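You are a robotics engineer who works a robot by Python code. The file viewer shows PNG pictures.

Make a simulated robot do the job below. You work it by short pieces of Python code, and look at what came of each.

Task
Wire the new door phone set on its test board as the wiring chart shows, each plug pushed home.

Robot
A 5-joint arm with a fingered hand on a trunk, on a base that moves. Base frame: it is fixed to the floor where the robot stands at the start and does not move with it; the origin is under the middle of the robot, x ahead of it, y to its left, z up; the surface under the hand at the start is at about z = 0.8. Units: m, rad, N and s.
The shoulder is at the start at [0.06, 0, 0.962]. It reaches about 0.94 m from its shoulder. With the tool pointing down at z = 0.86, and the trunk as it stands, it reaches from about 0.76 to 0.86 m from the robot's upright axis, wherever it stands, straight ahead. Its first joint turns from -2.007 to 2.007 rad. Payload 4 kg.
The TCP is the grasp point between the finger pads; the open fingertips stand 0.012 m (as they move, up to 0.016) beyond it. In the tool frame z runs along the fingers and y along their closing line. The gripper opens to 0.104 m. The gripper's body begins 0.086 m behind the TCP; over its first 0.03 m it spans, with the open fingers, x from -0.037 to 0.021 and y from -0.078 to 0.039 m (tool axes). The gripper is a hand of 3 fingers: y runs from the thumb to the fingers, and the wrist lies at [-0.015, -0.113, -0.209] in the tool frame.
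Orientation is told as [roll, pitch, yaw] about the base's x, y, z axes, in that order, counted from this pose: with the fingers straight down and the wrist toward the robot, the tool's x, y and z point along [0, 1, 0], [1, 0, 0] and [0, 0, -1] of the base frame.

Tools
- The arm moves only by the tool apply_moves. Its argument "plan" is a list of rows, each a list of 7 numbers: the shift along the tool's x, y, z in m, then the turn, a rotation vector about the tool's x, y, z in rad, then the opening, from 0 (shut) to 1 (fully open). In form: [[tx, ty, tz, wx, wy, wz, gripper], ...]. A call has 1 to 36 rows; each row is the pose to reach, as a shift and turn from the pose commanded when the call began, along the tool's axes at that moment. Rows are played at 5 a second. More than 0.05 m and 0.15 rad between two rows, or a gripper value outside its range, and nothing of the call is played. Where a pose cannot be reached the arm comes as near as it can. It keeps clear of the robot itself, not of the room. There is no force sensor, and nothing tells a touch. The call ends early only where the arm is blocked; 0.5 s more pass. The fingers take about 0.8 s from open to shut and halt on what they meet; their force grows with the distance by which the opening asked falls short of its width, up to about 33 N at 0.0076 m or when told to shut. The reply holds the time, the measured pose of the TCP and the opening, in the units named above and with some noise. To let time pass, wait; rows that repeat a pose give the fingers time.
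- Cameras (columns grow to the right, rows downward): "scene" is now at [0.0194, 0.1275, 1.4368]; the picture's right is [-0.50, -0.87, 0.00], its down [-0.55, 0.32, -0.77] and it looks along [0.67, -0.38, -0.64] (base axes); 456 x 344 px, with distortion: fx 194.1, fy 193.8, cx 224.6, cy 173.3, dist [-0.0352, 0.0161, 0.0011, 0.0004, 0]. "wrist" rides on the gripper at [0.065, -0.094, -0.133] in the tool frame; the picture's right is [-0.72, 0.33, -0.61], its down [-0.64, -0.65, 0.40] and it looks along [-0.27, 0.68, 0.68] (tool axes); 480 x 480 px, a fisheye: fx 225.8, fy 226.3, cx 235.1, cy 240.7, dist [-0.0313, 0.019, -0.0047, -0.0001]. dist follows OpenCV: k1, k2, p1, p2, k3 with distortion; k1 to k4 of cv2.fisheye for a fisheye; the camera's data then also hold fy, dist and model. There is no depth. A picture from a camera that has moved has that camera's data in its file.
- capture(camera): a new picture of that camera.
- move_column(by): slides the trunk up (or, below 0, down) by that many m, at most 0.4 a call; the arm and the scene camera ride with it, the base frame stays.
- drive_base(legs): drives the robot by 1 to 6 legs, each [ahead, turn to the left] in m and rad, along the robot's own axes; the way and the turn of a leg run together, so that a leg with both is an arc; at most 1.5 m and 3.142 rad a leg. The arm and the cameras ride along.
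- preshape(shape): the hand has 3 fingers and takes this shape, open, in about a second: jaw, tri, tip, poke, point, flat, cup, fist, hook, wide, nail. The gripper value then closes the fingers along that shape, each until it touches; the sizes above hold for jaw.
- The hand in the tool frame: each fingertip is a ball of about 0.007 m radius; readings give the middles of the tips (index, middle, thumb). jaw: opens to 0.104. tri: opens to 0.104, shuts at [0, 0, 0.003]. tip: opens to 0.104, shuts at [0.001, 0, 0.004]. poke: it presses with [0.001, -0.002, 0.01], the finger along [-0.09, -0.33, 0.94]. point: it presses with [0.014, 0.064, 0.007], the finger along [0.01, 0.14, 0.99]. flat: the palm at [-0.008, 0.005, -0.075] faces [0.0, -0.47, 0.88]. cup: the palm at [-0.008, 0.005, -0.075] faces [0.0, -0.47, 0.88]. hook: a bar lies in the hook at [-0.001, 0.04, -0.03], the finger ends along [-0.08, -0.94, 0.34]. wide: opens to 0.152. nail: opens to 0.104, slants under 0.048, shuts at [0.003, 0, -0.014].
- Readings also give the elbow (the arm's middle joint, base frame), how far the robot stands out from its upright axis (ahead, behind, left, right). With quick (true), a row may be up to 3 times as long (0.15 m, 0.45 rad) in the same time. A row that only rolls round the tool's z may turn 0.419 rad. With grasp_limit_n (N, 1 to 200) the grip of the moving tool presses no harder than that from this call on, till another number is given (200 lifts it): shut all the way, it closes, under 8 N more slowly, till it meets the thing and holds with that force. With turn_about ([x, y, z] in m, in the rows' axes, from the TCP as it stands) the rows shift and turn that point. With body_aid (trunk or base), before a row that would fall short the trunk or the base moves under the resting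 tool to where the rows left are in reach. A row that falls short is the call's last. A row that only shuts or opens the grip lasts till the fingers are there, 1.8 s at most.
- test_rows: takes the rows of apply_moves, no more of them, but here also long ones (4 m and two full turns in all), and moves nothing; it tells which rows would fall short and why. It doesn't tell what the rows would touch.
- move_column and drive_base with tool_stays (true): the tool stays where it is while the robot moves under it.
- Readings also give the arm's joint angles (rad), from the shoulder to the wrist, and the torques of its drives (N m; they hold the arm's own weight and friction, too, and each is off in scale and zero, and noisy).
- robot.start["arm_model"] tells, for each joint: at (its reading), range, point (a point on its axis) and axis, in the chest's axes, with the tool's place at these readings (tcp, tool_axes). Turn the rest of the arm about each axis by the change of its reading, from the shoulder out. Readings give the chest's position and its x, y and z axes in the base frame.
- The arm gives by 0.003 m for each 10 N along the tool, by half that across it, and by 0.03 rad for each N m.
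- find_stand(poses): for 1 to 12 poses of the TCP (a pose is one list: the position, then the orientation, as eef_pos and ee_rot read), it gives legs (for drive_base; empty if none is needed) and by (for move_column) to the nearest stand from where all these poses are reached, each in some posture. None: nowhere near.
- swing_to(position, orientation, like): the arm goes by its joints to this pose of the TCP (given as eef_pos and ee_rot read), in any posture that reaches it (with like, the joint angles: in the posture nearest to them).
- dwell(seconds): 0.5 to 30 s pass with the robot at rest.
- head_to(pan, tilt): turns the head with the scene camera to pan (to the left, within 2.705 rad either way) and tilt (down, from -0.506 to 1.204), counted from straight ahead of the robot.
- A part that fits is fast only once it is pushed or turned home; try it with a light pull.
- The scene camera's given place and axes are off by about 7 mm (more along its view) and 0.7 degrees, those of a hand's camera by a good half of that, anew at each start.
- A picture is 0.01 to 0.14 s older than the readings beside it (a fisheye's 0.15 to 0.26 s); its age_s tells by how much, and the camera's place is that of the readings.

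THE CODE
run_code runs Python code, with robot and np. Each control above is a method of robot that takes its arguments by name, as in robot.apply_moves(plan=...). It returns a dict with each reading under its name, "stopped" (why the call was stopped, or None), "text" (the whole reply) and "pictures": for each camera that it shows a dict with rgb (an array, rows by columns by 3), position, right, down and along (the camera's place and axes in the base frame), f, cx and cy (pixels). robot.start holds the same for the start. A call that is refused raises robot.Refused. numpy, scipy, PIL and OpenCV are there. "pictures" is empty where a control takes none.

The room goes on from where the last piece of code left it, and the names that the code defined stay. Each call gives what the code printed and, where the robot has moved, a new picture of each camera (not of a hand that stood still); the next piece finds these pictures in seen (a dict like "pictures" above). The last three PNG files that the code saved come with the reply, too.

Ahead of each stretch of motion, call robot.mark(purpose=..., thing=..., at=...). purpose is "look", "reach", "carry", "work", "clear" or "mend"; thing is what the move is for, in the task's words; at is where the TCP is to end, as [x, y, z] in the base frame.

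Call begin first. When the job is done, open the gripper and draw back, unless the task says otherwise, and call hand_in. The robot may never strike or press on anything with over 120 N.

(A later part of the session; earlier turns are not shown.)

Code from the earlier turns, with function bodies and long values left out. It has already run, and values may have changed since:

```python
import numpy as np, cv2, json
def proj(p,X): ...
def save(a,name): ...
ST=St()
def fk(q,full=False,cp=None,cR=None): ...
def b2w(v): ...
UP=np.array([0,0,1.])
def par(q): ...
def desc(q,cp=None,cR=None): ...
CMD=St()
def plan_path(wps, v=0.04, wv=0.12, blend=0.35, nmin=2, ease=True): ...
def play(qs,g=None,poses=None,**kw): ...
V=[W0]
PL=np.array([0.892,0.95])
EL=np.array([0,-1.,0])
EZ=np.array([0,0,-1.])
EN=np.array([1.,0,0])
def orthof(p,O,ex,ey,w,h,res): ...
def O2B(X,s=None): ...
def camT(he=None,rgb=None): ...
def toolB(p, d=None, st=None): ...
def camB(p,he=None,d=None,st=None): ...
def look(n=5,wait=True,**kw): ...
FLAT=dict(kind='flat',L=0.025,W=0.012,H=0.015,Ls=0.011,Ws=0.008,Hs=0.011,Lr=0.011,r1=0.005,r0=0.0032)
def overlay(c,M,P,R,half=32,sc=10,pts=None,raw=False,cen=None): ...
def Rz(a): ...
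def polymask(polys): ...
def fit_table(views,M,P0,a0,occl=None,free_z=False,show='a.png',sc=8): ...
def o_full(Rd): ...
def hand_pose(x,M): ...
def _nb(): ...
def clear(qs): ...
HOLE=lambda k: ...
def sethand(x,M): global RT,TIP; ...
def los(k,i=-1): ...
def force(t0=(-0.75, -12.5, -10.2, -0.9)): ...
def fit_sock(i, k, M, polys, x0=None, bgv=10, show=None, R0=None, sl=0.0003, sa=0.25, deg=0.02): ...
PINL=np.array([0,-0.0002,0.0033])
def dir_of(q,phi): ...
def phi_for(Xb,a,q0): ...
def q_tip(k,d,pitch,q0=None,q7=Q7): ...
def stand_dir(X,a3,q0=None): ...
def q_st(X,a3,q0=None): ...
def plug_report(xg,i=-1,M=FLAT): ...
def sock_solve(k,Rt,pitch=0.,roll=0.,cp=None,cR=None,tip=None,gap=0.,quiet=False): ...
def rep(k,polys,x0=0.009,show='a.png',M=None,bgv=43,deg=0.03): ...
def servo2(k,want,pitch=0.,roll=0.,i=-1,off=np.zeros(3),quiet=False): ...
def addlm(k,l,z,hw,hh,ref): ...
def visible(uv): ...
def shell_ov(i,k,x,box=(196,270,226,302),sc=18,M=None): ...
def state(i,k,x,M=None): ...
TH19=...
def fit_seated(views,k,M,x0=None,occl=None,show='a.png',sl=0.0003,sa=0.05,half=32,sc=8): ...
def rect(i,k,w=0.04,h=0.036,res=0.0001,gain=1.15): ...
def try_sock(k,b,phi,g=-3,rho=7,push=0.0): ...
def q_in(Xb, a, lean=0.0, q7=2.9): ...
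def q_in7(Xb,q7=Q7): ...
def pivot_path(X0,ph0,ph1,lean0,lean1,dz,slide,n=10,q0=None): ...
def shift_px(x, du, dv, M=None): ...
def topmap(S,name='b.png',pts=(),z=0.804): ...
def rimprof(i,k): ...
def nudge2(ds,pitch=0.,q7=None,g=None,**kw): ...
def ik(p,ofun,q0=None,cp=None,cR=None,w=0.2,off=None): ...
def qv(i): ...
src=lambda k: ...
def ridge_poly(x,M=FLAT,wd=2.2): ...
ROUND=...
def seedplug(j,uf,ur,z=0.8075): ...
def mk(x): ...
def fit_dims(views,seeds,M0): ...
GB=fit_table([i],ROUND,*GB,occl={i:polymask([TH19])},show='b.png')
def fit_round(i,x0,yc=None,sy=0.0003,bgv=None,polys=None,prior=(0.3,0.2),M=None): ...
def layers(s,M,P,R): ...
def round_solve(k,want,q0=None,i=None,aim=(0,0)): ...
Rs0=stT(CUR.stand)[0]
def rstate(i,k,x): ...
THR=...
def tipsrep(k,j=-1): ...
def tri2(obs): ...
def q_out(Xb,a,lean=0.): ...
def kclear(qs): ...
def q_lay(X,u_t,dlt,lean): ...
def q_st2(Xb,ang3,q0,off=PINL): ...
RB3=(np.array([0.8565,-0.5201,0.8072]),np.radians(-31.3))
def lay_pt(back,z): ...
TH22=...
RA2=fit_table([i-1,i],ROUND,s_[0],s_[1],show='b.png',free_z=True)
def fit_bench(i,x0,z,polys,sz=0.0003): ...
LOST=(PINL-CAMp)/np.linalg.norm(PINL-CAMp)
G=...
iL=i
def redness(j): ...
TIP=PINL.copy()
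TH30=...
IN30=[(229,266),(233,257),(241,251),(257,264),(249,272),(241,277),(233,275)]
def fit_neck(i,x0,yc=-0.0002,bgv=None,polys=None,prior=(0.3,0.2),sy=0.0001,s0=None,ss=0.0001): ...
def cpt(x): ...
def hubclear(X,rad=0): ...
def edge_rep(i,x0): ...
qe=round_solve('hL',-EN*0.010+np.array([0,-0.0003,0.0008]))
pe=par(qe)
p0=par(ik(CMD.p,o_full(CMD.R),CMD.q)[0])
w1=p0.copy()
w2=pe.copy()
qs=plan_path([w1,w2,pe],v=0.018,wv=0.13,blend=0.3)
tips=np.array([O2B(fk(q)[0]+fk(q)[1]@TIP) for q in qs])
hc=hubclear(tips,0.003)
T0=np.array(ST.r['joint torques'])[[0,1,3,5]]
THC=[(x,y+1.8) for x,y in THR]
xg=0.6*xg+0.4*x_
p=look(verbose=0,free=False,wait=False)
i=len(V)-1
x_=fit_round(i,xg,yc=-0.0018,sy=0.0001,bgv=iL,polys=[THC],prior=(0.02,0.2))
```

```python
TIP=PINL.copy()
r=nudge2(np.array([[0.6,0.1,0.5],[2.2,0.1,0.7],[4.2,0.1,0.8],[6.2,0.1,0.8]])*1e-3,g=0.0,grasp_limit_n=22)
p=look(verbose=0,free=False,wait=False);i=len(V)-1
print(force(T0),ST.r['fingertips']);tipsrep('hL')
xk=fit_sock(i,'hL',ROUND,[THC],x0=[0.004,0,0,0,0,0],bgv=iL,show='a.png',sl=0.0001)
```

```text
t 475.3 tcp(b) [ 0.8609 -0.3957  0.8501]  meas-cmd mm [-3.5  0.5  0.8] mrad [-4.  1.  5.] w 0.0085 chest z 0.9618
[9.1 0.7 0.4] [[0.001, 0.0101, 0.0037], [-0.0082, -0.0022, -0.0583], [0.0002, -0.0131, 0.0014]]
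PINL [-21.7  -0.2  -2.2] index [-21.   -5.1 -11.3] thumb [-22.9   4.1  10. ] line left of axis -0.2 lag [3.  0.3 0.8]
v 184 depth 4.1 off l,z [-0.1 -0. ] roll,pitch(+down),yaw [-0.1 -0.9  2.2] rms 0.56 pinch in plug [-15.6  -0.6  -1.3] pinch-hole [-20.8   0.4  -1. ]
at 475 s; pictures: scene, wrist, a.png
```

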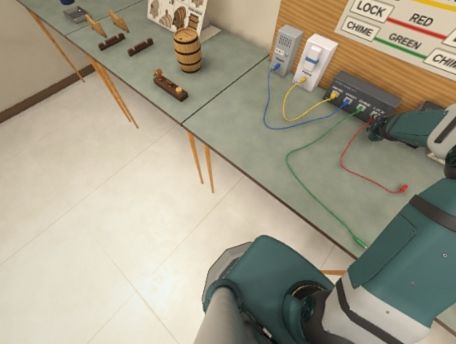

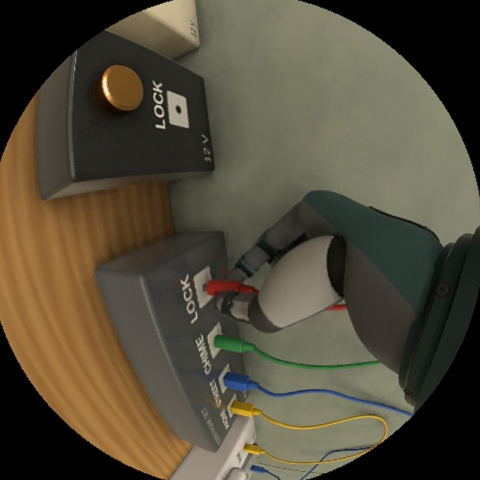

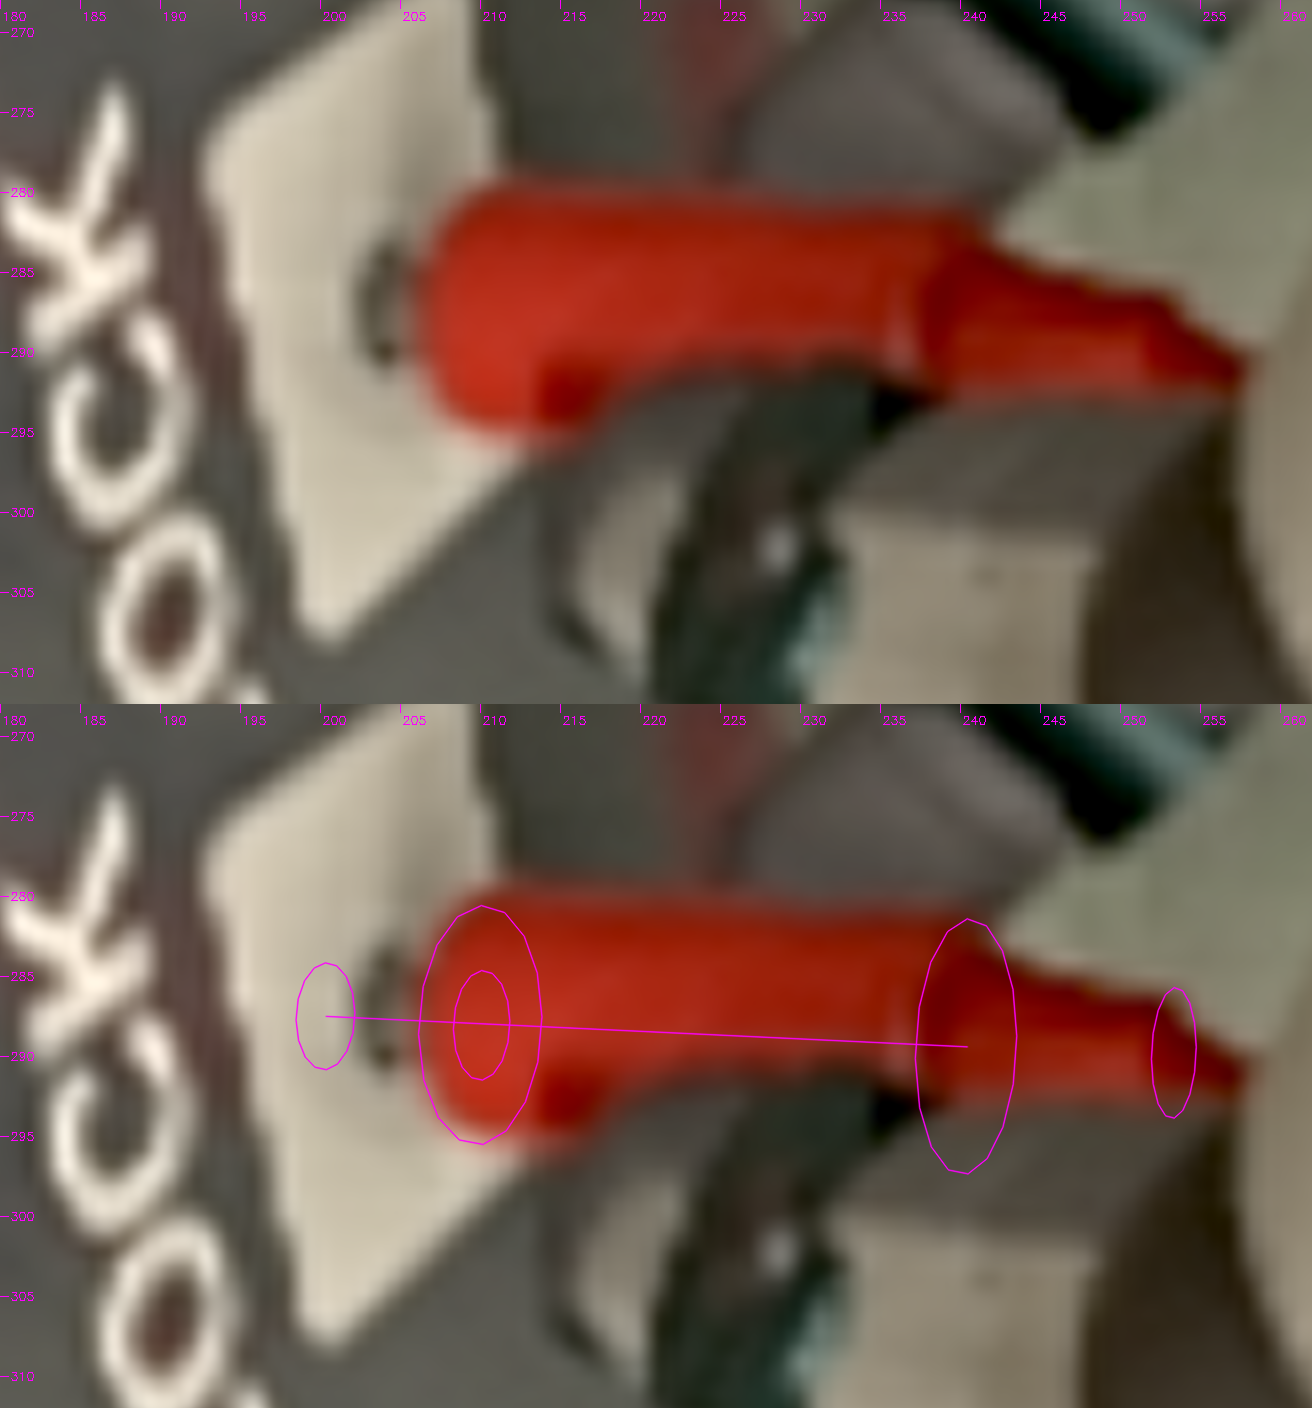

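```python
dl=np.array([10.0,0.6,0.8])*1e-3
r=nudge2([dl*s for s in (0.1,0.35,0.6,0.85,1)],g=0.0,grasp_limit_n=200)
p=look(verbose=0,free=False,wait=True);i=len(V)-1
print(force(T0),ST.r['fingertips']);tipsrep('hL')
xk=fit_sock(i,'hL',ROUND,[THR],x0=[0.008,0,0,0,0,0],bgv=iL,show='a.png',sl=0.00005)
```

```text
t 476.6 tcp(b) [ 0.867  -0.3958  0.8488]  meas-cmd mm [-7.4 -0.  -1.3] mrad [-1.  5. -0.] w 0.0068 chest z 0.9623
[20.4  1.6  0.4] [[0.001, 0.0101, 0.0037], [-0.0082, -0.0022, -0.0583], [-0.0008, -0.0107, 0.0004]]
PINL [-15.4   0.7  -1.2] index [-14.8  -4.2 -10.3] thumb [-18.1   4.3   8.8] line left of axis 0.3 lag [6.8 0.  0.5]
v 185 depth 9.3 off l,z [0. 0.] roll,pitch(+down),yaw [-0.  -0.7  1.4] rms 0.74 pinch in plug [-14.5   0.3  -1.6] pinch-hole [-14.6   1.3   0.1]
at 477 s; pictures: scene, wrist, a.png
```

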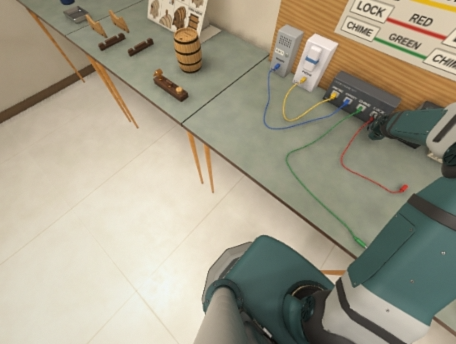

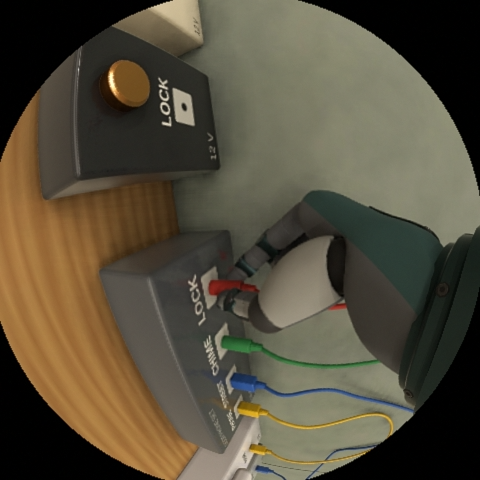

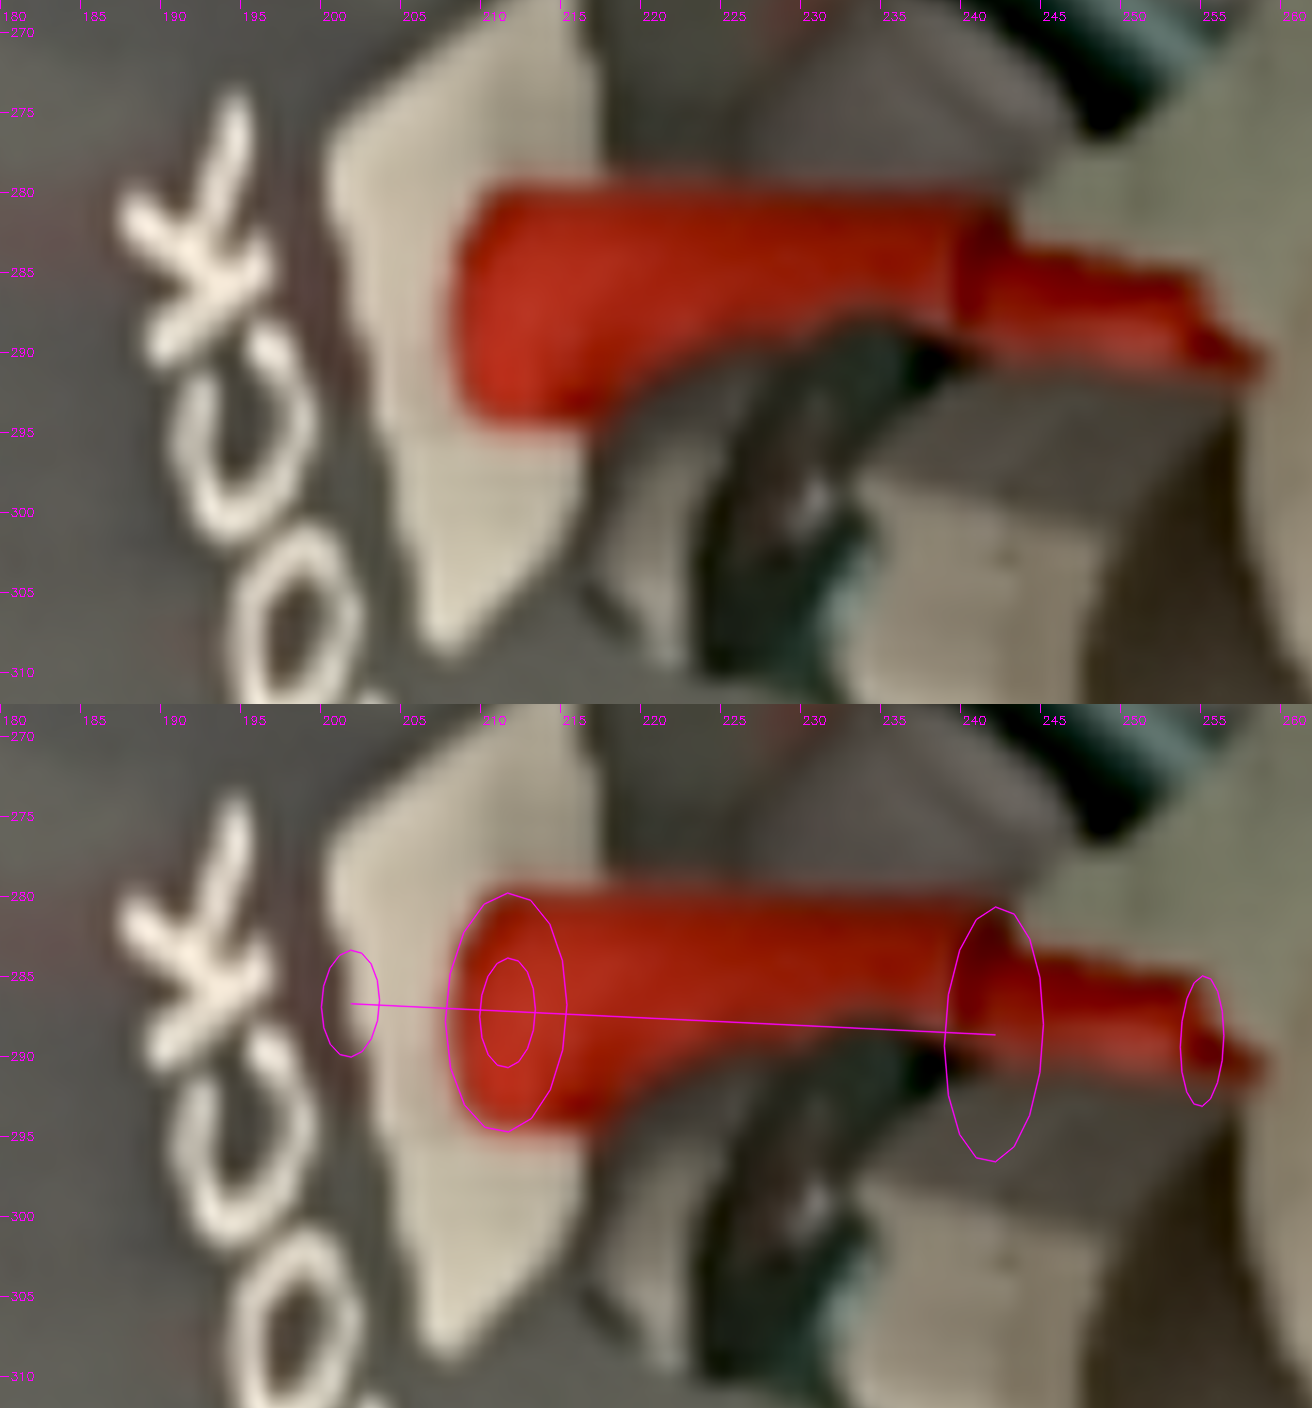

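```python
dl=np.array([-11.0,0,-0.4])*1e-3
r=nudge2([dl*s for s in (0.4,0.75,0.93,1)],g=0.0)
p=look(verbose=0,free=False,wait=True);i=len(V)-1
print(force(T0));tipsrep('hL')
xk=fit_sock(i,'hL',ROUND,[THR],x0=[0.009,0,0,0,0,0],bgv=iL,show=None,sl=0.00005)
for j in (i-1,i,i-2,181): fit_seated([j],'hC',ROUND,show=None,sa=0.03)
save(np.hstack([rect(j,k,w=0.04,h=0.036,res=0.0001,gain=1.3) for j,k in ((i-1,'hL'),(i,'hL'),(i,'hC'))]),'b.png')
```

```text
t 478.2 tcp(b) [ 0.8643 -0.3948  0.8484]  meas-cmd mm [ 0.8  0.9 -1.3] mrad [ 5. -1. -4.] w 0.0073 chest z 0.9622
[-2.9 -1.3  0. ]
PINL [-18.    1.1  -1.9] index [-17.   -3.7 -10.1] thumb [-17.6   2.7  10.5] line left of axis -0.5 lag [-1.6 -0.5  0.9]
v 186 depth 9.7 off l,z [-0.  0.] roll,pitch(+down),yaw [-0.  -0.3  0.8] rms 0.60 pinch in plug [-17.6  -0.6  -1.9] pinch-hole [-17.1   1.7  -0.7]
[185] depth 8.43 off l,z [-0.03 -0.03] angles [-0.8  0.1 -0.3] rms 0.57
[186] depth 8.63 off l,z [-0.11 -0.09] angles [-1.  -0.   0.1] rms 0.58
[184] depth 8.77 off l,z [-0.32 -0.35] angles [-1.1 -0.3 -0.1] rms 0.59
[181] depth 8.52 off l,z [-0.  0.] angles [-1.3  0.1 -0.7] rms 0.51
at 479 s; pictures: scene, wrist, b.png
```

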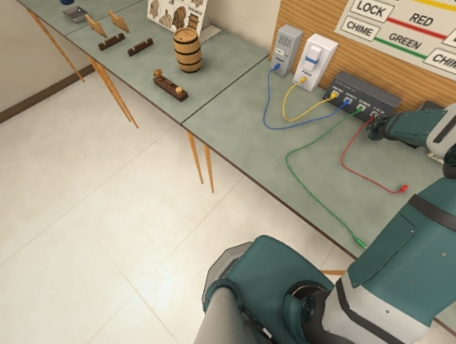

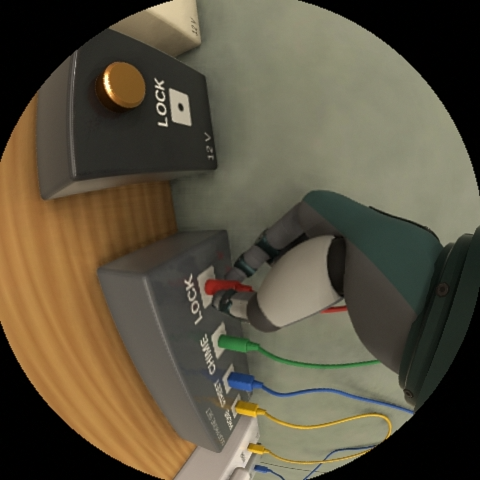

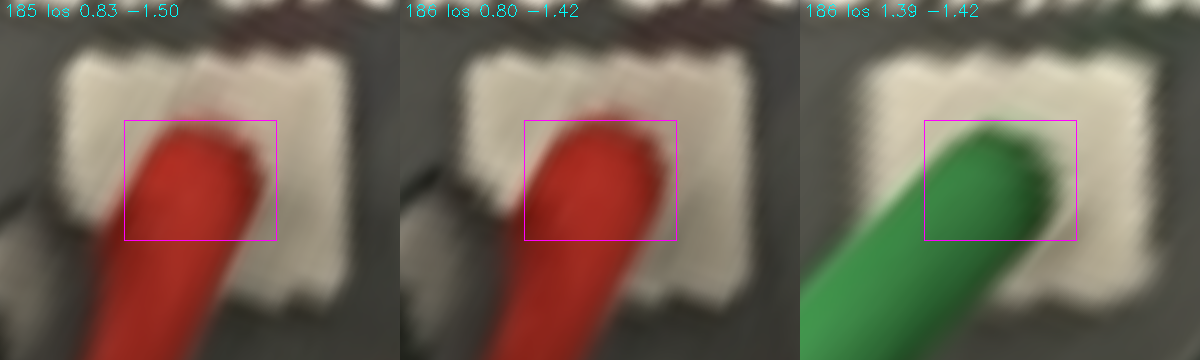

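```python
tp,tR=toolB(V[-1]);zb=tR[:,2].copy();zb[2]=0;zb/=np.linalg.norm(zb)
robot.mark(purpose='clear',thing='red plug in hub LOCK',at=list(map(float,CMD.p+b2w(-zb*0.045))))
o=np.array([0.002,0,0.001])
ds=[o,o,o-zb*0.006+[0,-0.002,0],o-zb*0.02+[0,-0.010,0.002],o-zb*0.036+[0,-0.028,0.008]]
r=nudge2(np.array(ds),g=[0.0,0.2,0.21,0.22,0.23])
p=look(verbose=0);i=len(V)-1
a_=fit_seated([i],'hL',ROUND,occl={i:polymask([TH22])},show='a.png',sa=0.03,sl=0.0001)
b_=fit_seated([i],'hC',ROUND,show='c.png',sa=0.03,sl=0.0001)
im=orthof(camB(V[166]),np.array([PL[0],-0.57,0.90]),EL,EZ,0.2,0.13,0.00017)[0];im=np.ascontiguousarray(np.clip(im*1.6,0,255).astype(np.uint8));H_,W_=im.shape[:2]
for z in np.arange(0.85,0.961,0.01): y=int(H_/2-(z-0.90)/0.00017);cv2.putText(im,'%.2f'%z,(2,y+4),0,0.45,(0,255,255),1);cv2.line(im,(40,y),(60,y),(0,255,255),1)
for l in np.arange(-0.66,-0.479,0.01): x=int(W_/2-(l+0.57)/0.00017);cv2.putText(im,'%.2f'%l,(x-20,H_-8),0,0.4,(0,255,255),1);cv2.line(im,(x,H_-40),(x,H_-20),(0,255,255),1)
save(im,'b.png')
```

```text
t 480.8 tcp(b) [ 0.8328 -0.4395  0.8572]  meas-cmd mm [-0.5  1.2 -1.5] mrad [ 2. -4.  2.] w 0.0216 chest z 0.9622
[187] depth 9.83 off l,z [0.03 0.03] angles [ 0.   0.8 -1.1] rms 0.59
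[187] depth 8.36 off l,z [0. 0.] angles [-0.   0.2 -0.5] rms 0.51
at 481 s; pictures: scene, wrist, a.png, c.png, b.png
```

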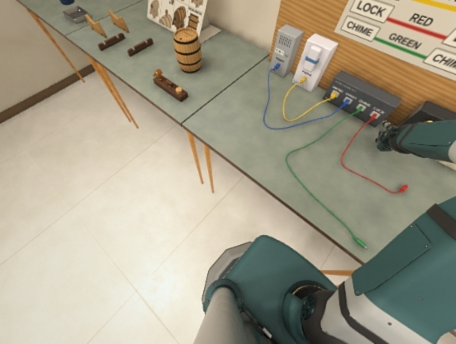

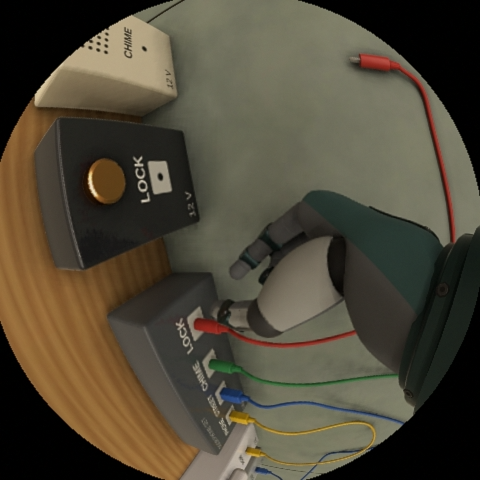

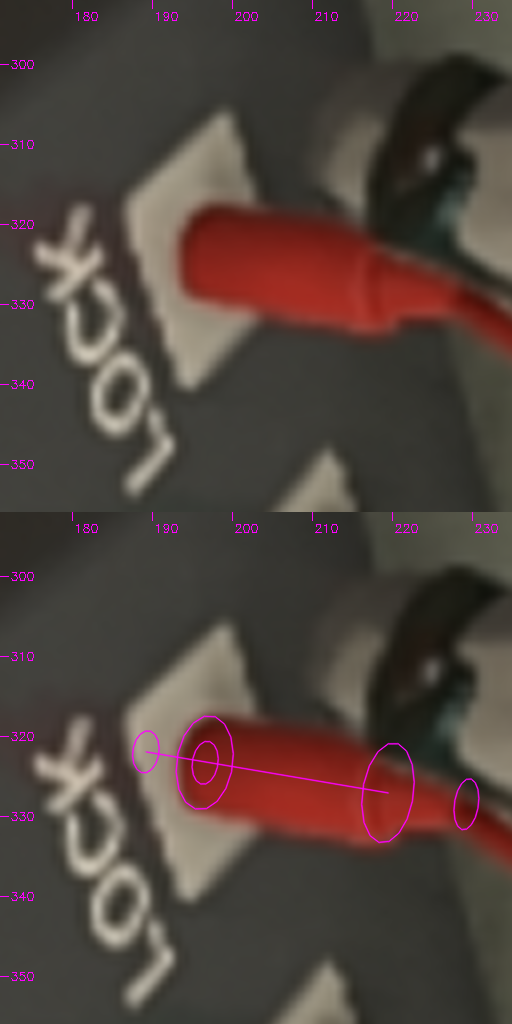

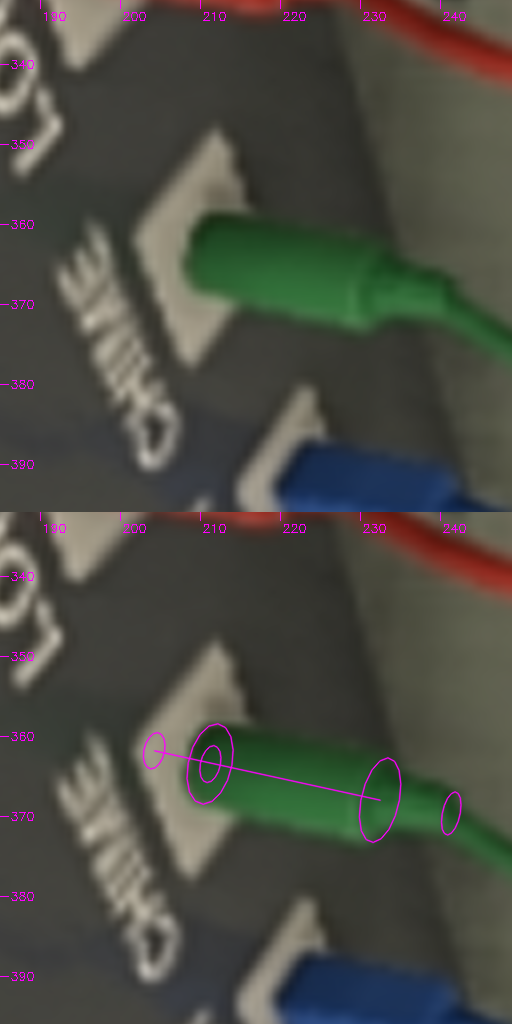

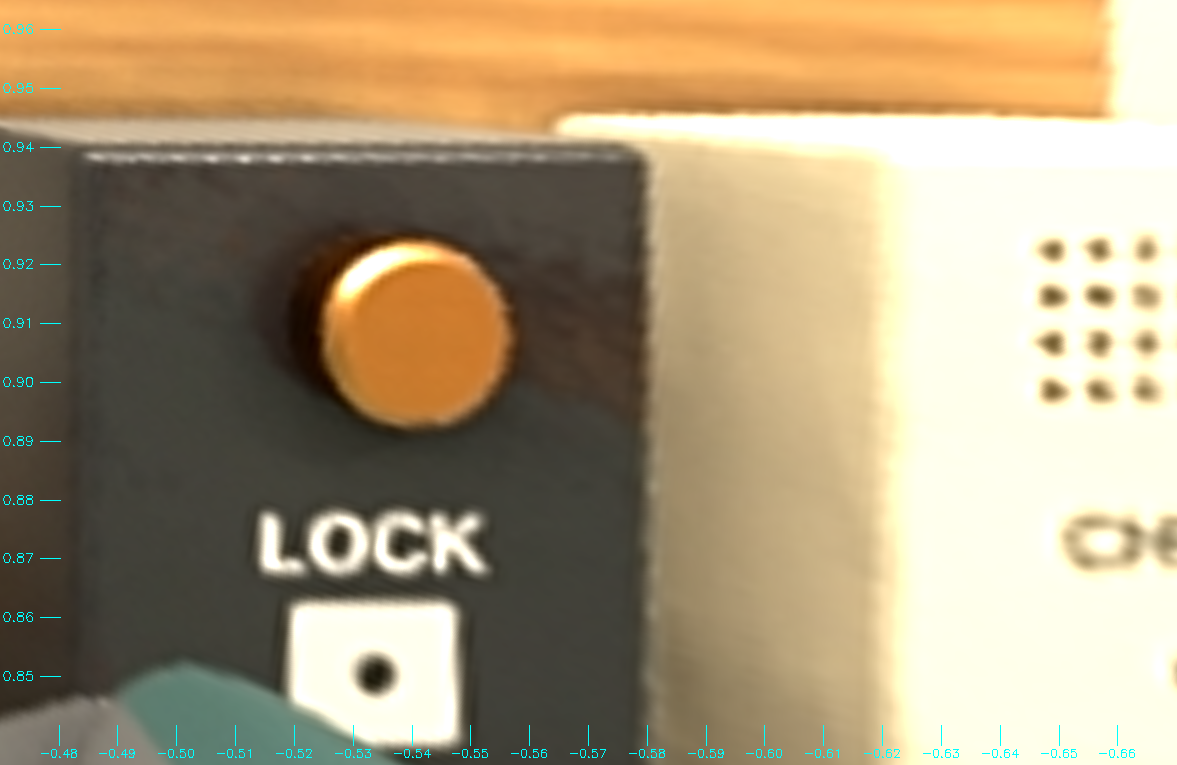

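```python
print(FLAT)
for k,M,js in (('hC',ROUND,(138,143,144,149,150,153,154,159,172,175,178,179,187)),('hS',FLAT,(138,143,149,153,159,172,178,187)),('hP',FLAT,(138,143,149,153,159,172,178,187))):
    print(k)
    for j in js:
        try:
            print('los',los(k,j).round(2),end=' ');fit_seated([j],k,M,show=None,sa=0.03,sl=0.0001,occl={j:polymask([TH19])} if j==138 else None)
        except Exception as e: print(j,'ERR',e)
```

```text
{'kind': 'flat', 'L': 0.025, 'W': 0.012, 'H': 0.0152, 'Ls': 0.012, 'Ws': 0.008, 'Hs': 0.012, 'Lr': 0.01, 'r1': 0.004, 'r0': 0.003, 'rb': 0.0012, 'rs': 0.001}
hC
los [ 1.    0.93 -1.04] [138] depth 8.67 off l,z [0.   0.01] angles [-0.1  0.5 -0.5] rms 0.54
los [ 1.    0.63 -0.16] [143] depth 9.51 off l,z [0. 0.] angles [-0.2 -0.  -0.4] rms 0.44
los [ 1.    0.71 -0.03] [144] depth 9.33 off l,z [-0.01  0.01] angles [-0.1 -0.4 -0.3] rms 0.55
los [ 1.    1.35 -1.45] [149] depth 8.46 off l,z [-0. -0.] angles [-2.2  0.3 -0.5] rms 0.59
los [ 1.    1.44 -1.57] [150] depth 8.39 off l,z [-0.01 -0.01] angles [-2.7  0.  -0.5] rms 0.58
los [ 1.    0.22 -0.66] [153] depth 8.91 off l,z [0.01 0.01] angles [ 2.7 -1.8 -1.6] rms 0.40
los [ 1.    0.24 -0.58] [154] depth 9.21 off l,z [0.02 0.02] angles [ 0.1 -2.4 -2.8] rms 0.51
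los [ 1.    1.13 -1.17] [159] depth 8.48 off l,z [-0. -0.] angles [-1.1 -0.1 -0.8] rms 0.53
los [ 1.    1.01 -0.91] [172] depth 8.35 off l,z [0.01 0.02] angles [ 0.6  0.7 -0.2] rms 0.39
los [ 1.    0.29 -0.66] [175] depth 9.00 off l,z [0.03 0.01] angles [-0.2 -2.2 -3. ] rms 0.44
los [ 1.    0.31 -1.29] [178] depth 8.55 off l,z [-0.01 -0.  ] angles [-0.4 -0.1 -1.7] rms 0.54
los [ 1.    0.31 -1.26] [179] depth 8.45 off l,z [-0.  0.] angles [-1.1  0.1 -1.6] rms 0.51
los [ 1.    1.32 -1.11] [187] depth 8.36 off l,z [0. 0.] angles [-0.   0.2 -0.5] rms 0.51
hS
los [ 1.    1.35 -1.04] [138] depth 10.40 off l,z [ 0. -0.] angles [-0.3 -0.  -0. ] rms 0.64
los [ 1.    0.87 -0.16] [143] depth 7.15 off l,z [0.01 0.05] angles [-7.1  2.9 -1.4] rms 1.10
los [ 1.    1.91 -1.45] [149] depth 10.64 off l,z [0.   0.01] angles [-0.9  0.2  0.3] rms 0.62
los [ 1.    0.55 -0.66] [153] depth 11.03 off l,z [ 0.   -0.01] angles [-1.4 -1.3 -1.2] rms 0.54
los [ 1.    1.61 -1.17] [159] depth 10.53 off l,z [0. 0.] angles [-0.5 -0.2 -0.1] rms 0.68
los [ 1.    1.41 -0.9 ] [172] depth 10.23 off l,z [0.01 0.02] angles [-0.4  0.4 -0.3] rms 0.70
los [ 1.    0.72 -1.29] [178] depth 10.28 off l,z [-0.02 -0.01] angles [-0.4 -0.1 -0.3] rms 0.66
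los [ 1.    1.75 -1.11] [187] depth 10.39 off l,z [0.01 0.01] angles [-0.   0.1  0.2] rms 0.68
hP
los [ 1.    1.77 -1.04] [138] depth 10.95 off l,z [0.02 0.04] angles [-1.6 -0.3 -0.3] rms 0.67
los [ 1.    1.12 -0.16] [143] depth 8.92 off l,z [0.01 0.02] angles [23.4 -6.4 -6.4] rms 2.34
los [ 1.    2.47 -1.45] [149] depth 10.72 off l,z [0.01 0.02] angles [-3.5 -0.3 -0.6] rms 0.68
los [ 1.    0.88 -0.66] [153] depth 11.56 off l,z [0.04 0.03] angles [-1.3 -2.2 -3.4] rms 0.80
los [ 1.    2.09 -1.17] [159] depth 10.85 off l,z [0.01 0.03] angles [-1.9 -0.5 -1. ] rms 0.67
los [ 1.    1.81 -0.9 ] [172] depth 10.89 off l,z [0.02 0.05] angles [-1.7  0.  -1.4] rms 0.70
los [ 1.    1.14 -1.29] [178] depth 10.74 off l,z [ 0. -0.] angles [-1.1 -1.4 -0.8] rms 0.74
los [ 1.    2.18 -1.11] [187] depth 10.97 off l,z [0.02 0.03] angles [-0.6 -0.  -0.9] rms 0.64
at 481 s; pictures: none, as the robot has not moved
```

```python
for j,p_ in enumerate(V):
    try: tp,tR=toolB(p_)
    except Exception as e: continue
    pin=tp+tR@PINL
    for k in ('hP','phone','street','hS','hC','hL'):
        d=pin-HOLE(k)
        if -0.032<d[0]<0 and abs(d[1])<0.008 and abs(d[2])<0.008:
            lag=(O2B(p_['cp'],p_['stand'])-tp)*1e3
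            print(j,k,'pinch',(d*1e3).round(1),'lag',lag.round(1),'gap %.1f'%(np.linalg.norm(p_['tips'][0]-p_['tips'][2])*1e3))
```

```text
13 hP pinch [-30.2  -2.5  -2.5] lag [ 0.5 -0.6  0.1] gap 19.5
14 hP pinch [-28.1  -2.   -2.1] lag [ 1.7  0.4 -0.5] gap 19.5
15 hP pinch [-27.5  -0.9  -1.6] lag [ 4.1 -1.  -0.1] gap 19.5
16 hP pinch [-30.7  -1.9  -5.2] lag [ 0.4  0.1 -0.4] gap 21.6
17 hP pinch [-26.9  -0.8  -3.7] lag [ 1.6  0.4 -0.9] gap 21.8
18 hP pinch [-24.9  -1.7  -3. ] lag [3.5 0.1 0. ] gap 21.8
19 hP pinch [-22.4  -4.3  -2.8] lag [6.9 0.4 0.6] gap 19.7
21 hP pinch [-29.   -5.6  -0.3] lag [-0.4 -0.   0.7] gap 23.0
22 hP pinch [-29.4  -4.6  -2. ] lag [-0.1  0.1  0. ] gap 23.3
23 hP pinch [-26.4  -3.6  -4.2] lag [ 0.1 -0.7 -0. ] gap 23.9
24 hP pinch [-24.8  -5.7  -4.4] lag [ 0.5  0.1 -0.2] gap 23.9
25 hP pinch [-23.1  -4.9  -4. ] lag [ 1.8 -0.3 -0.8] gap 23.6
26 hP pinch [-21.   -5.1  -3. ] lag [3.  0.7 0.2] gap 21.9
27 hP pinch [-20.4  -2.6  -3.2] lag [2.2 1.2 0.7] gap 21.4
28 hP pinch [-17.3  -2.9  -2.1] lag [5.  0.5 0.5] gap 20.2
29 hP pinch [-14.9  -2.7  -1.8] lag [7.6 1.5 1.1] gap 20.2
30 hP pinch [-14.   -3.7  -1.9] lag [ 7.9 -1.4  1.1] gap 20.2
31 hP pinch [-12.2  -4.8  -1.2] lag [12.  -3.6  1.2] gap 20.6
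32 hP pinch [-20.7  -2.7  -0.8] lag [ 0.4  0.1 -0.1] gap 34.6
33 hP pinch [-19.1   0.6  -1.6] lag [ 6.1 -3.   0.5] gap 20.7
34 hP pinch [-18.8   0.2  -0.4] lag [ 7.8 -3.5  2.9] gap 20.7
35 hP pinch [-17.9  -0.1   1.2] lag [ 9.9 -4.5  4.2] gap 19.8
36 hP pinch [-15.1   0.1   1.1] lag [ 8.1 -1.8  4.3] gap 20.0
37 hP pinch [-16.4   1.4   0.3] lag [-1.8 -0.4  0.3] gap 21.8
49 phone pinch [-28.7  -4.9   0. ] lag [ 0.7  0.7 -0. ] gap 25.5
50 phone pinch [-21.3  -3.5   1.4] lag [ 1.4 -0.5  0.6] gap 18.5
51 phone pinch [-22.   -6.5   4.5] lag [0.1 0.5 0.2] gap 18.3
52 phone pinch [-30.3  -4.6   3.4] lag [0.4 0.4 0.3] gap 18.3
53 phone pinch [-23.9  -3.2   2.6] lag [ 1.5 -0.1 -0.7] gap 18.3
54 phone pinch [-19.8  -1.1  -1. ] lag [ 0.5 -0.7 -0.4] gap 18.3
55 phone pinch [-16.3  -1.2  -1.5] lag [ 1.  -0.6  0.2] gap 19.1
56 phone pinch [-16.   -1.4  -2.1] lag [ 0.8 -0.3 -0.4] gap 19.8
57 phone pinch [-16.1  -1.5  -2.1] lag [ 0.9 -0.3 -0.4] gap 19.2
58 phone pinch [-13.6  -1.2  -1.6] lag [ 1.  -0.5  0.1] gap 18.2
59 phone pinch [-12.2  -1.3   0.1] lag [ 3.  -0.4  0.3] gap 18.2
60 phone pinch [-9.5 -0.2  0.2] lag [-0.1 -1.1  0.1] gap 37.3
61 phone pinch [-23.5  -0.1  -1.1] lag [ 0.4 -1.   0.5] gap 21.8
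62 phone pinch [-14.5  -0.1   0. ] lag [ 9.4 -2.2  2.9] gap 21.4
63 phone pinch [-12.7  -0.3   0.5] lag [11.5 -2.8  2.7] gap 21.4
64 phone pinch [-16.1   2.   -0. ] lag [-3.1 -0.1 -0.5] gap 21.2
66 phone pinch [-28.6  -2.4   0.8] lag [17.2 -2.6  2.9] gap 15.9
74 street pinch [-30.3  -6.    1. ] lag [ 0.9 -0.6  0.6] gap 23.3
75 street pinch [-29.8  -7.2  -1.4] lag [ 0.5 -0.7  0.2] gap 23.0
76 street pinch [-28.4  -7.   -1.7] lag [ 1.4 -0.3 -0. ] gap 23.0
77 street pinch [-22.5  -7.4  -2.2] lag [ 2.4 -0.5  1. ] gap 22.6
78 street pinch [-20.6  -4.9  -0.9] lag [ 2.7 -0.8  2.3] gap 22.7
80 street pinch [-29.6   4.8  -0.8] lag [14.7 -8.9  5. ] gap 11.3
88 hS pinch [-31.4  -5.2   1.6] lag [ 0.4 -1.2 -0.2] gap 21.7
89 hS pinch [-28.2  -3.3  -0.3] lag [ 0.3 -0.7  0.2] gap 21.7
90 hS pinch [-27.3  -1.8  -1.6] lag [ 3.5 -0.3  0.7] gap 21.8
91 hS pinch [-28.4  -0.5  -1.4] lag [ 0.8 -0.1  0.2] gap 21.4
92 hS pinch [-30.6   0.7  -0.5] lag [ 0.4  0.2 -0.1] gap 21.4
93 hS pinch [-28.2   0.9  -0.5] lag [ 0.5 -0.3 -0.3] gap 21.8
94 hS pinch [-26.9   0.1  -1.8] lag [ 0.7 -0.8  0.3] gap 21.8
95 hS pinch [-25.1  -0.9  -1.7] lag [ 3.8 -0.   0.3] gap 21.8
96 hS pinch [-26.5  -0.5  -2.9] lag [ 0.8 -0.3  0.6] gap 23.7
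97 hS pinch [-25.   -0.7  -2.6] lag [ 1.8 -0.3  0.4] gap 23.7
98 hS pinch [-27.   -1.3  -2.2] lag [ 1.5 -0.5 -0.1] gap 23.7
99 hS pinch [-21.2  -1.9  -2.7] lag [0.6 0.1 0.6] gap 21.5
100 hS pinch [-20.5  -3.8  -3.1] lag [ 1.5 -0.9  0.6] gap 20.1
101 hS pinch [-19.3  -5.7  -3.5] lag [ 4.3 -0.9  1. ] gap 17.4
102 hS pinch [-20.3  -5.8  -1.1] lag [ 2.3 -0.8  1.6] gap 17.8
109 hS pinch [-31.1  -4.8   0.5] lag [ 1.4  0.7 -0.5] gap 22.6
110 hS pinch [-30.7  -1.5  -0.9] lag [ 2.3 -0.4 -0.2] gap 22.6
112 hS pinch [-31.3  -2.6  -1.5] lag [ 0.6 -0.1  0.9] gap 22.6
113 hS pinch [-31.2  -2.5  -0.5] lag [1.2 0.3 0.5] gap 22.6
114 hS pinch [-28.1  -2.8  -0.7] lag [2.3 0.4 0.8] gap 22.6
115 hS pinch [-23.7  -2.5   0.8] lag [ 5.5 -0.3 -0.5] gap 21.6
116 hS pinch [-14.3  -2.8   1.1] lag [11.5 -1.  -0.8] gap 21.7
117 hS pinch [-12.3  -2.8   1.5] lag [13.  -1.2 -1.2] gap 21.3
118 hS pinch [-15.6  -1.5   1. ] lag [-3.2 -1.  -0.6] gap 22.3
128 hC pinch [-29.4  -3.5   1. ] lag [ 0.9 -0.1  0.8] gap 23.5
129 hC pinch [-27.3  -1.1   1.5] lag [ 0.8  0.2 -0.1] gap 23.5
130 hC pinch [-22.2  -1.5   0.1] lag [ 1.6 -0.4  0.8] gap 21.8
131 hC pinch [-14.8  -4.7   1.8] lag [ 5.3  2.6 -0.6] gap 10.6
132 hC pinch [-16.5  -1.9   1.5] lag [ 0.1 -0.7 -0.3] gap 40.4
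133 hC pinch [-24.    1.2   1.5] lag [ 0.5 -0.1 -1.5] gap 35.1
134 hC pinch [-22.8   3.   -0.3] lag [-0.8 -0.4 -0.3] gap 20.3
135 hC pinch [-17.    1.7  -1.7] lag [ 5.4 -0.1  1.4] gap 19.3
136 hC pinch [-15.2   1.1  -0.1] lag [ 9.6 -1.3  0.9] gap 19.7
137 hC pinch [-17.6   2.8  -0.6] lag [-3.  -0.7  0.7] gap 20.2
150 hL pinch [-28.4  -0.1   0.6] lag [ 0.1 -0.5  0.6] gap 23.9
151 hL pinch [-27.7  -0.7   0.6] lag [ 0.9 -1.8  0.3] gap 23.9
152 hL pinch [-19.   -2.9   0. ] lag [ 0.2 -0.8  0.6] gap 8.9
160 hL pinch [-27.8  -1.3   0.3] lag [ 0.4 -0.6  0.6] gap 20.9
161 hL pinch [-24.4  -1.9   0.5] lag [ 1.8 -0.4  1. ] gap 22.4
162 hL pinch [-20.6  -2.    0.4] lag [2.2 0.5 1.2] gap 14.5
163 hL pinch [-20.5   0.    1.5] lag [ 0.6 -1.1  0. ] gap 34.4
164 hL pinch [-24.4  -0.7  -0.2] lag [-1.5  0.7 -0.2] gap 33.6
165 hL pinch [-25.5   1.3  -1.8] lag [ 0.4 -0.4  1.3] gap 13.3
182 hL pinch [-28.1   1.2  -0.7] lag [ 0.1 -0.8 -0.9] gap 23.2
183 hL pinch [-26.3   0.5  -2.7] lag [ 1.5 -0.5  0.5] gap 23.2
184 hL pinch [-21.7  -0.2  -2.2] lag [3.  0.3 0.8] gap 23.3
185 hL pinch [-15.4   0.7  -1.2] lag [6.8 0.  0.5] gap 21.1
186 hL pinch [-18.    1.1  -1.9] lag [-1.6 -0.5  0.9] gap 21.6
at 481 s; pictures: none, as the robot has not moved
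```

```python
def strip(c,P,u,s0=-0.042,s1=0.014,res=0.0001,hw=0.009):
    # picture unrolled along the plug's axis, on the plane through the axis that faces the camera
    L=P-c['position'];v=np.cross(u,L);v/=np.linalg.norm(v)
    ss,tt=np.meshgrid(np.arange(s1,s0,-res),np.arange(-hw,hw,res));X=P+ss[...,None]*u+tt[...,None]*v
    uv=proj(c,X.reshape(-1,3)).reshape(ss.shape+(2,)).astype(np.float32)
    im=cv2.remap(np.asarray(c['rgb'],np.float32),uv[...,0],uv[...,1],cv2.INTER_CUBIC);return im,np.degrees(np.arccos(abs(u@L)/np.linalg.norm(L)))
rows=[]
for j,k in ((187,'hL'),(187,'hC'),(186,'hL'),(138,'hC'),(185,'hL'),(136,'hC')):
    im,a=strip(camB(V[j]),HOLE(k),EN);im=np.ascontiguousarray(np.clip(255*(np.clip(im,0,255)/170)**0.8,0,255).astype(np.uint8))
    for s in (0,-0.0262,-0.0364): x=int((0.014-s)/0.0001);cv2.line(im,(x,0),(x,25),(255,0,255),1);cv2.line(im,(x,155),(x,180),(255,0,255),1)
    cv2.putText(im,'%d %s %.0f'%(j,k,a),(4,16),0,0.5,(0,255,255),1);rows.append(im)
save(np.vstack([np.hstack(rows[k:k+2]) for k in (0,2,4)]),'a.png')
s_=seedplug(187,(361,61),(391,66),0.8075);RA3=fit_table([187],ROUND,s_[0],s_[1],show='b.png')
for nm,js,Pq in (('redA',[187],RA3),('redA',[145,146],RA2),('redB',[142],RB3),('greenB',[142,145,146],GB)):
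    o=[]
    for L_ in (0.0245,0.0253,0.0262,0.027,0.028):
        M=dict(ROUND);M['L']=L_;print(nm,L_,end=' ');fit_table(js,M,Pq[0],Pq[1],show=None)
```

```text
plug front [ 0.7078 -0.6067  0.8075] dir -12.5 rms 0.42
redA 0.0245 plug front [ 0.7068 -0.6065  0.8075] dir -12.5 rms 0.45
redA 0.0253 plug front [ 0.7072 -0.6066  0.8075] dir -12.5 rms 0.42
redA 0.0262 plug front [ 0.7078 -0.6067  0.8075] dir -12.4 rms 0.42
redA 0.027 plug front [ 0.7081 -0.6067  0.8075] dir -12.4 rms 0.47
redA 0.028 plug front [ 0.7084 -0.6068  0.8075] dir -12.3 rms 0.58
redA 0.0245 plug front [ 0.7067 -0.6016  0.8089] dir 8.0 rms 0.44
redA 0.0253 plug front [ 0.707  -0.6015  0.8089] dir 8.2 rms 0.43
redA 0.0262 plug front [ 0.7074 -0.6015  0.8089] dir 8.3 rms 0.43
redA 0.027 plug front [ 0.7076 -0.6014  0.8089] dir 8.4 rms 0.46
redA 0.028 plug front [ 0.7078 -0.6013  0.8089] dir 8.6 rms 0.53
redB 0.0245 plug front [ 0.8571 -0.5185  0.8072] dir -30.2 rms 0.41
redB 0.0253 plug front [ 0.8573 -0.5186  0.8072] dir -30.1 rms 0.37
redB 0.0262 plug front [ 0.8575 -0.5187  0.8072] dir -30.0 rms 0.36
redB 0.027 plug front [ 0.8577 -0.5188  0.8072] dir -30.0 rms 0.38
redB 0.028 plug front [ 0.8579 -0.5189  0.8072] dir -30.0 rms 0.43
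greenB 0.0245 plug front [ 0.4314 -0.5794  0.808 ] dir -92.9 rms 0.29
greenB 0.0253 plug front [ 0.4314 -0.5795  0.808 ] dir -93.2 rms 0.30
greenB 0.0262 plug front [ 0.4313 -0.5795  0.808 ] dir -93.4 rms 0.30
greenB 0.027 plug front [ 0.4313 -0.5796  0.808 ] dir -93.4 rms 0.30
greenB 0.028 plug front [ 0.4313 -0.5797  0.808 ] dir -93.5 rms 0.31
at 481 s; pictures: a.png, b.png
```

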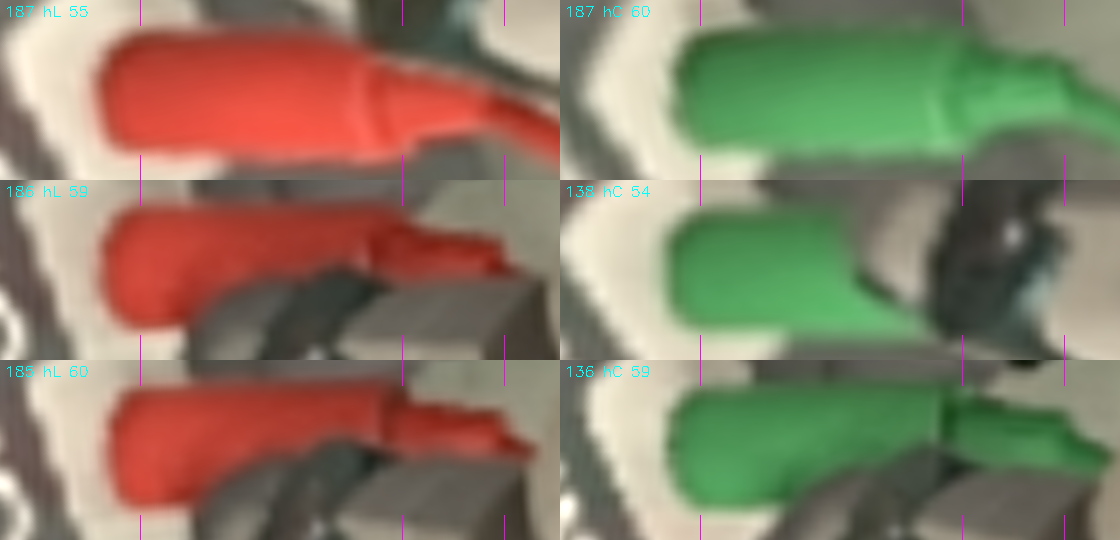

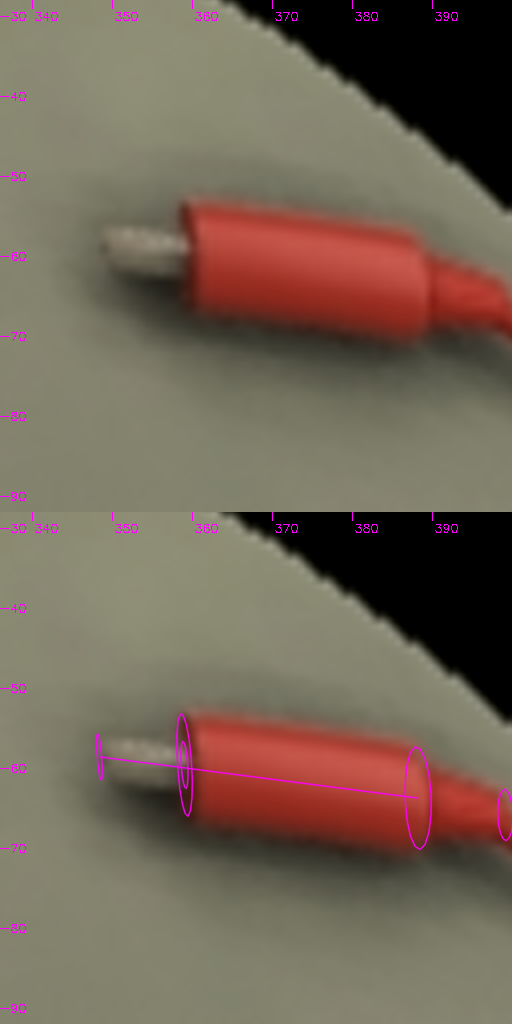

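```python
XA=RA3[0]-Rz(RA3[1])[:,0]*0.0145;XA[2]=0.8085
AB=np.radians([58,0,0.0]);qA=q_st(XA,AB,[0.2,0.5,2.4,-1.0,1.2]);print(desc(qA))
Lb=Rs0@fk(qA)[1]@LOST
qlA=q_st(XA-Lb*0.024+UP*0.004,AB,qA);pl_=par(qlA);p0=par(ik(CMD.p,o_full(CMD.R),CMD.q)[0])
w1=0.5*(p0+pl_);w1[2]=0.862
qs=plan_path([w1,pl_],v=0.035,wv=0.135);print(len(qs));clear(qs)
robot.mark(purpose='reach',thing='first red plug',at=list(map(float,fk(qA)[0])))
r=play(qs,0.29)
p=look(verbose=1);i=len(V)-1
RA4=fit_table([i],ROUND,RA3[0]*[1,1,0]+[0,0,0.8073],RA3[1],occl={i:polymask([TH30,IN30])},show='a.png')
tp,tR=toolB(p);print((tp+tR@PINL-XA).round(4),'lag',((O2B(p['cp'])-tp)*1e3).round(1),ST.r['fingertips'])
```

```text
q [ 0.2   0.48  2.44 -0.91  1.21] tcp [ 0.686 -0.605  0.81 ] tilt 58.0 ytilt -0.0 ydir -61.7 wrist [ 0.469 -0.594  0.908] elbow [ 0.358 -0.567  1.246] cam [ 0.572 -0.56   0.936]
12
over bench mm [26. 27. 30. 33. 34. 35. 34. 32. 31. 29. 25. 24.] to face mm [ 50.  65.  80.  95. 110. 125. 140. 154. 168. 182. 193. 198.]
t 484.2 tcp(b) [ 0.6711 -0.5983  0.8311]  meas-cmd mm [ 0.8  1.3 -0.3] mrad [-2. -2.  2.] w 0.0261 chest z 0.9622
he [-2.9 -1.4  2.9 -1.5  5.2  2.8  0.8  1.9  3.   0. ] +- [0.2 0.1 0.3 0.4 0.4 0.4] planes [0.8887 0.9473] [0.5 0.5] sock z 0.8500 stand 1 [ 0.7  0.6 11.6]
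 v 188 2 rms 0.01 d [-0.2  0.4 -0.1 -1.  -0.3  0.9]
plug front [ 0.7077 -0.6063  0.8073] dir -12.6 rms 0.45
[-0.0156  0.0071  0.0214] lag [-0.1 -1.4 -0.2] [[0.0001, 0.0207, 0.0044], [-0.0093, -0.0044, -0.0476], [0.0005, -0.0221, 0.0026]]
at 485 s; pictures: scene, wrist, a.png
```

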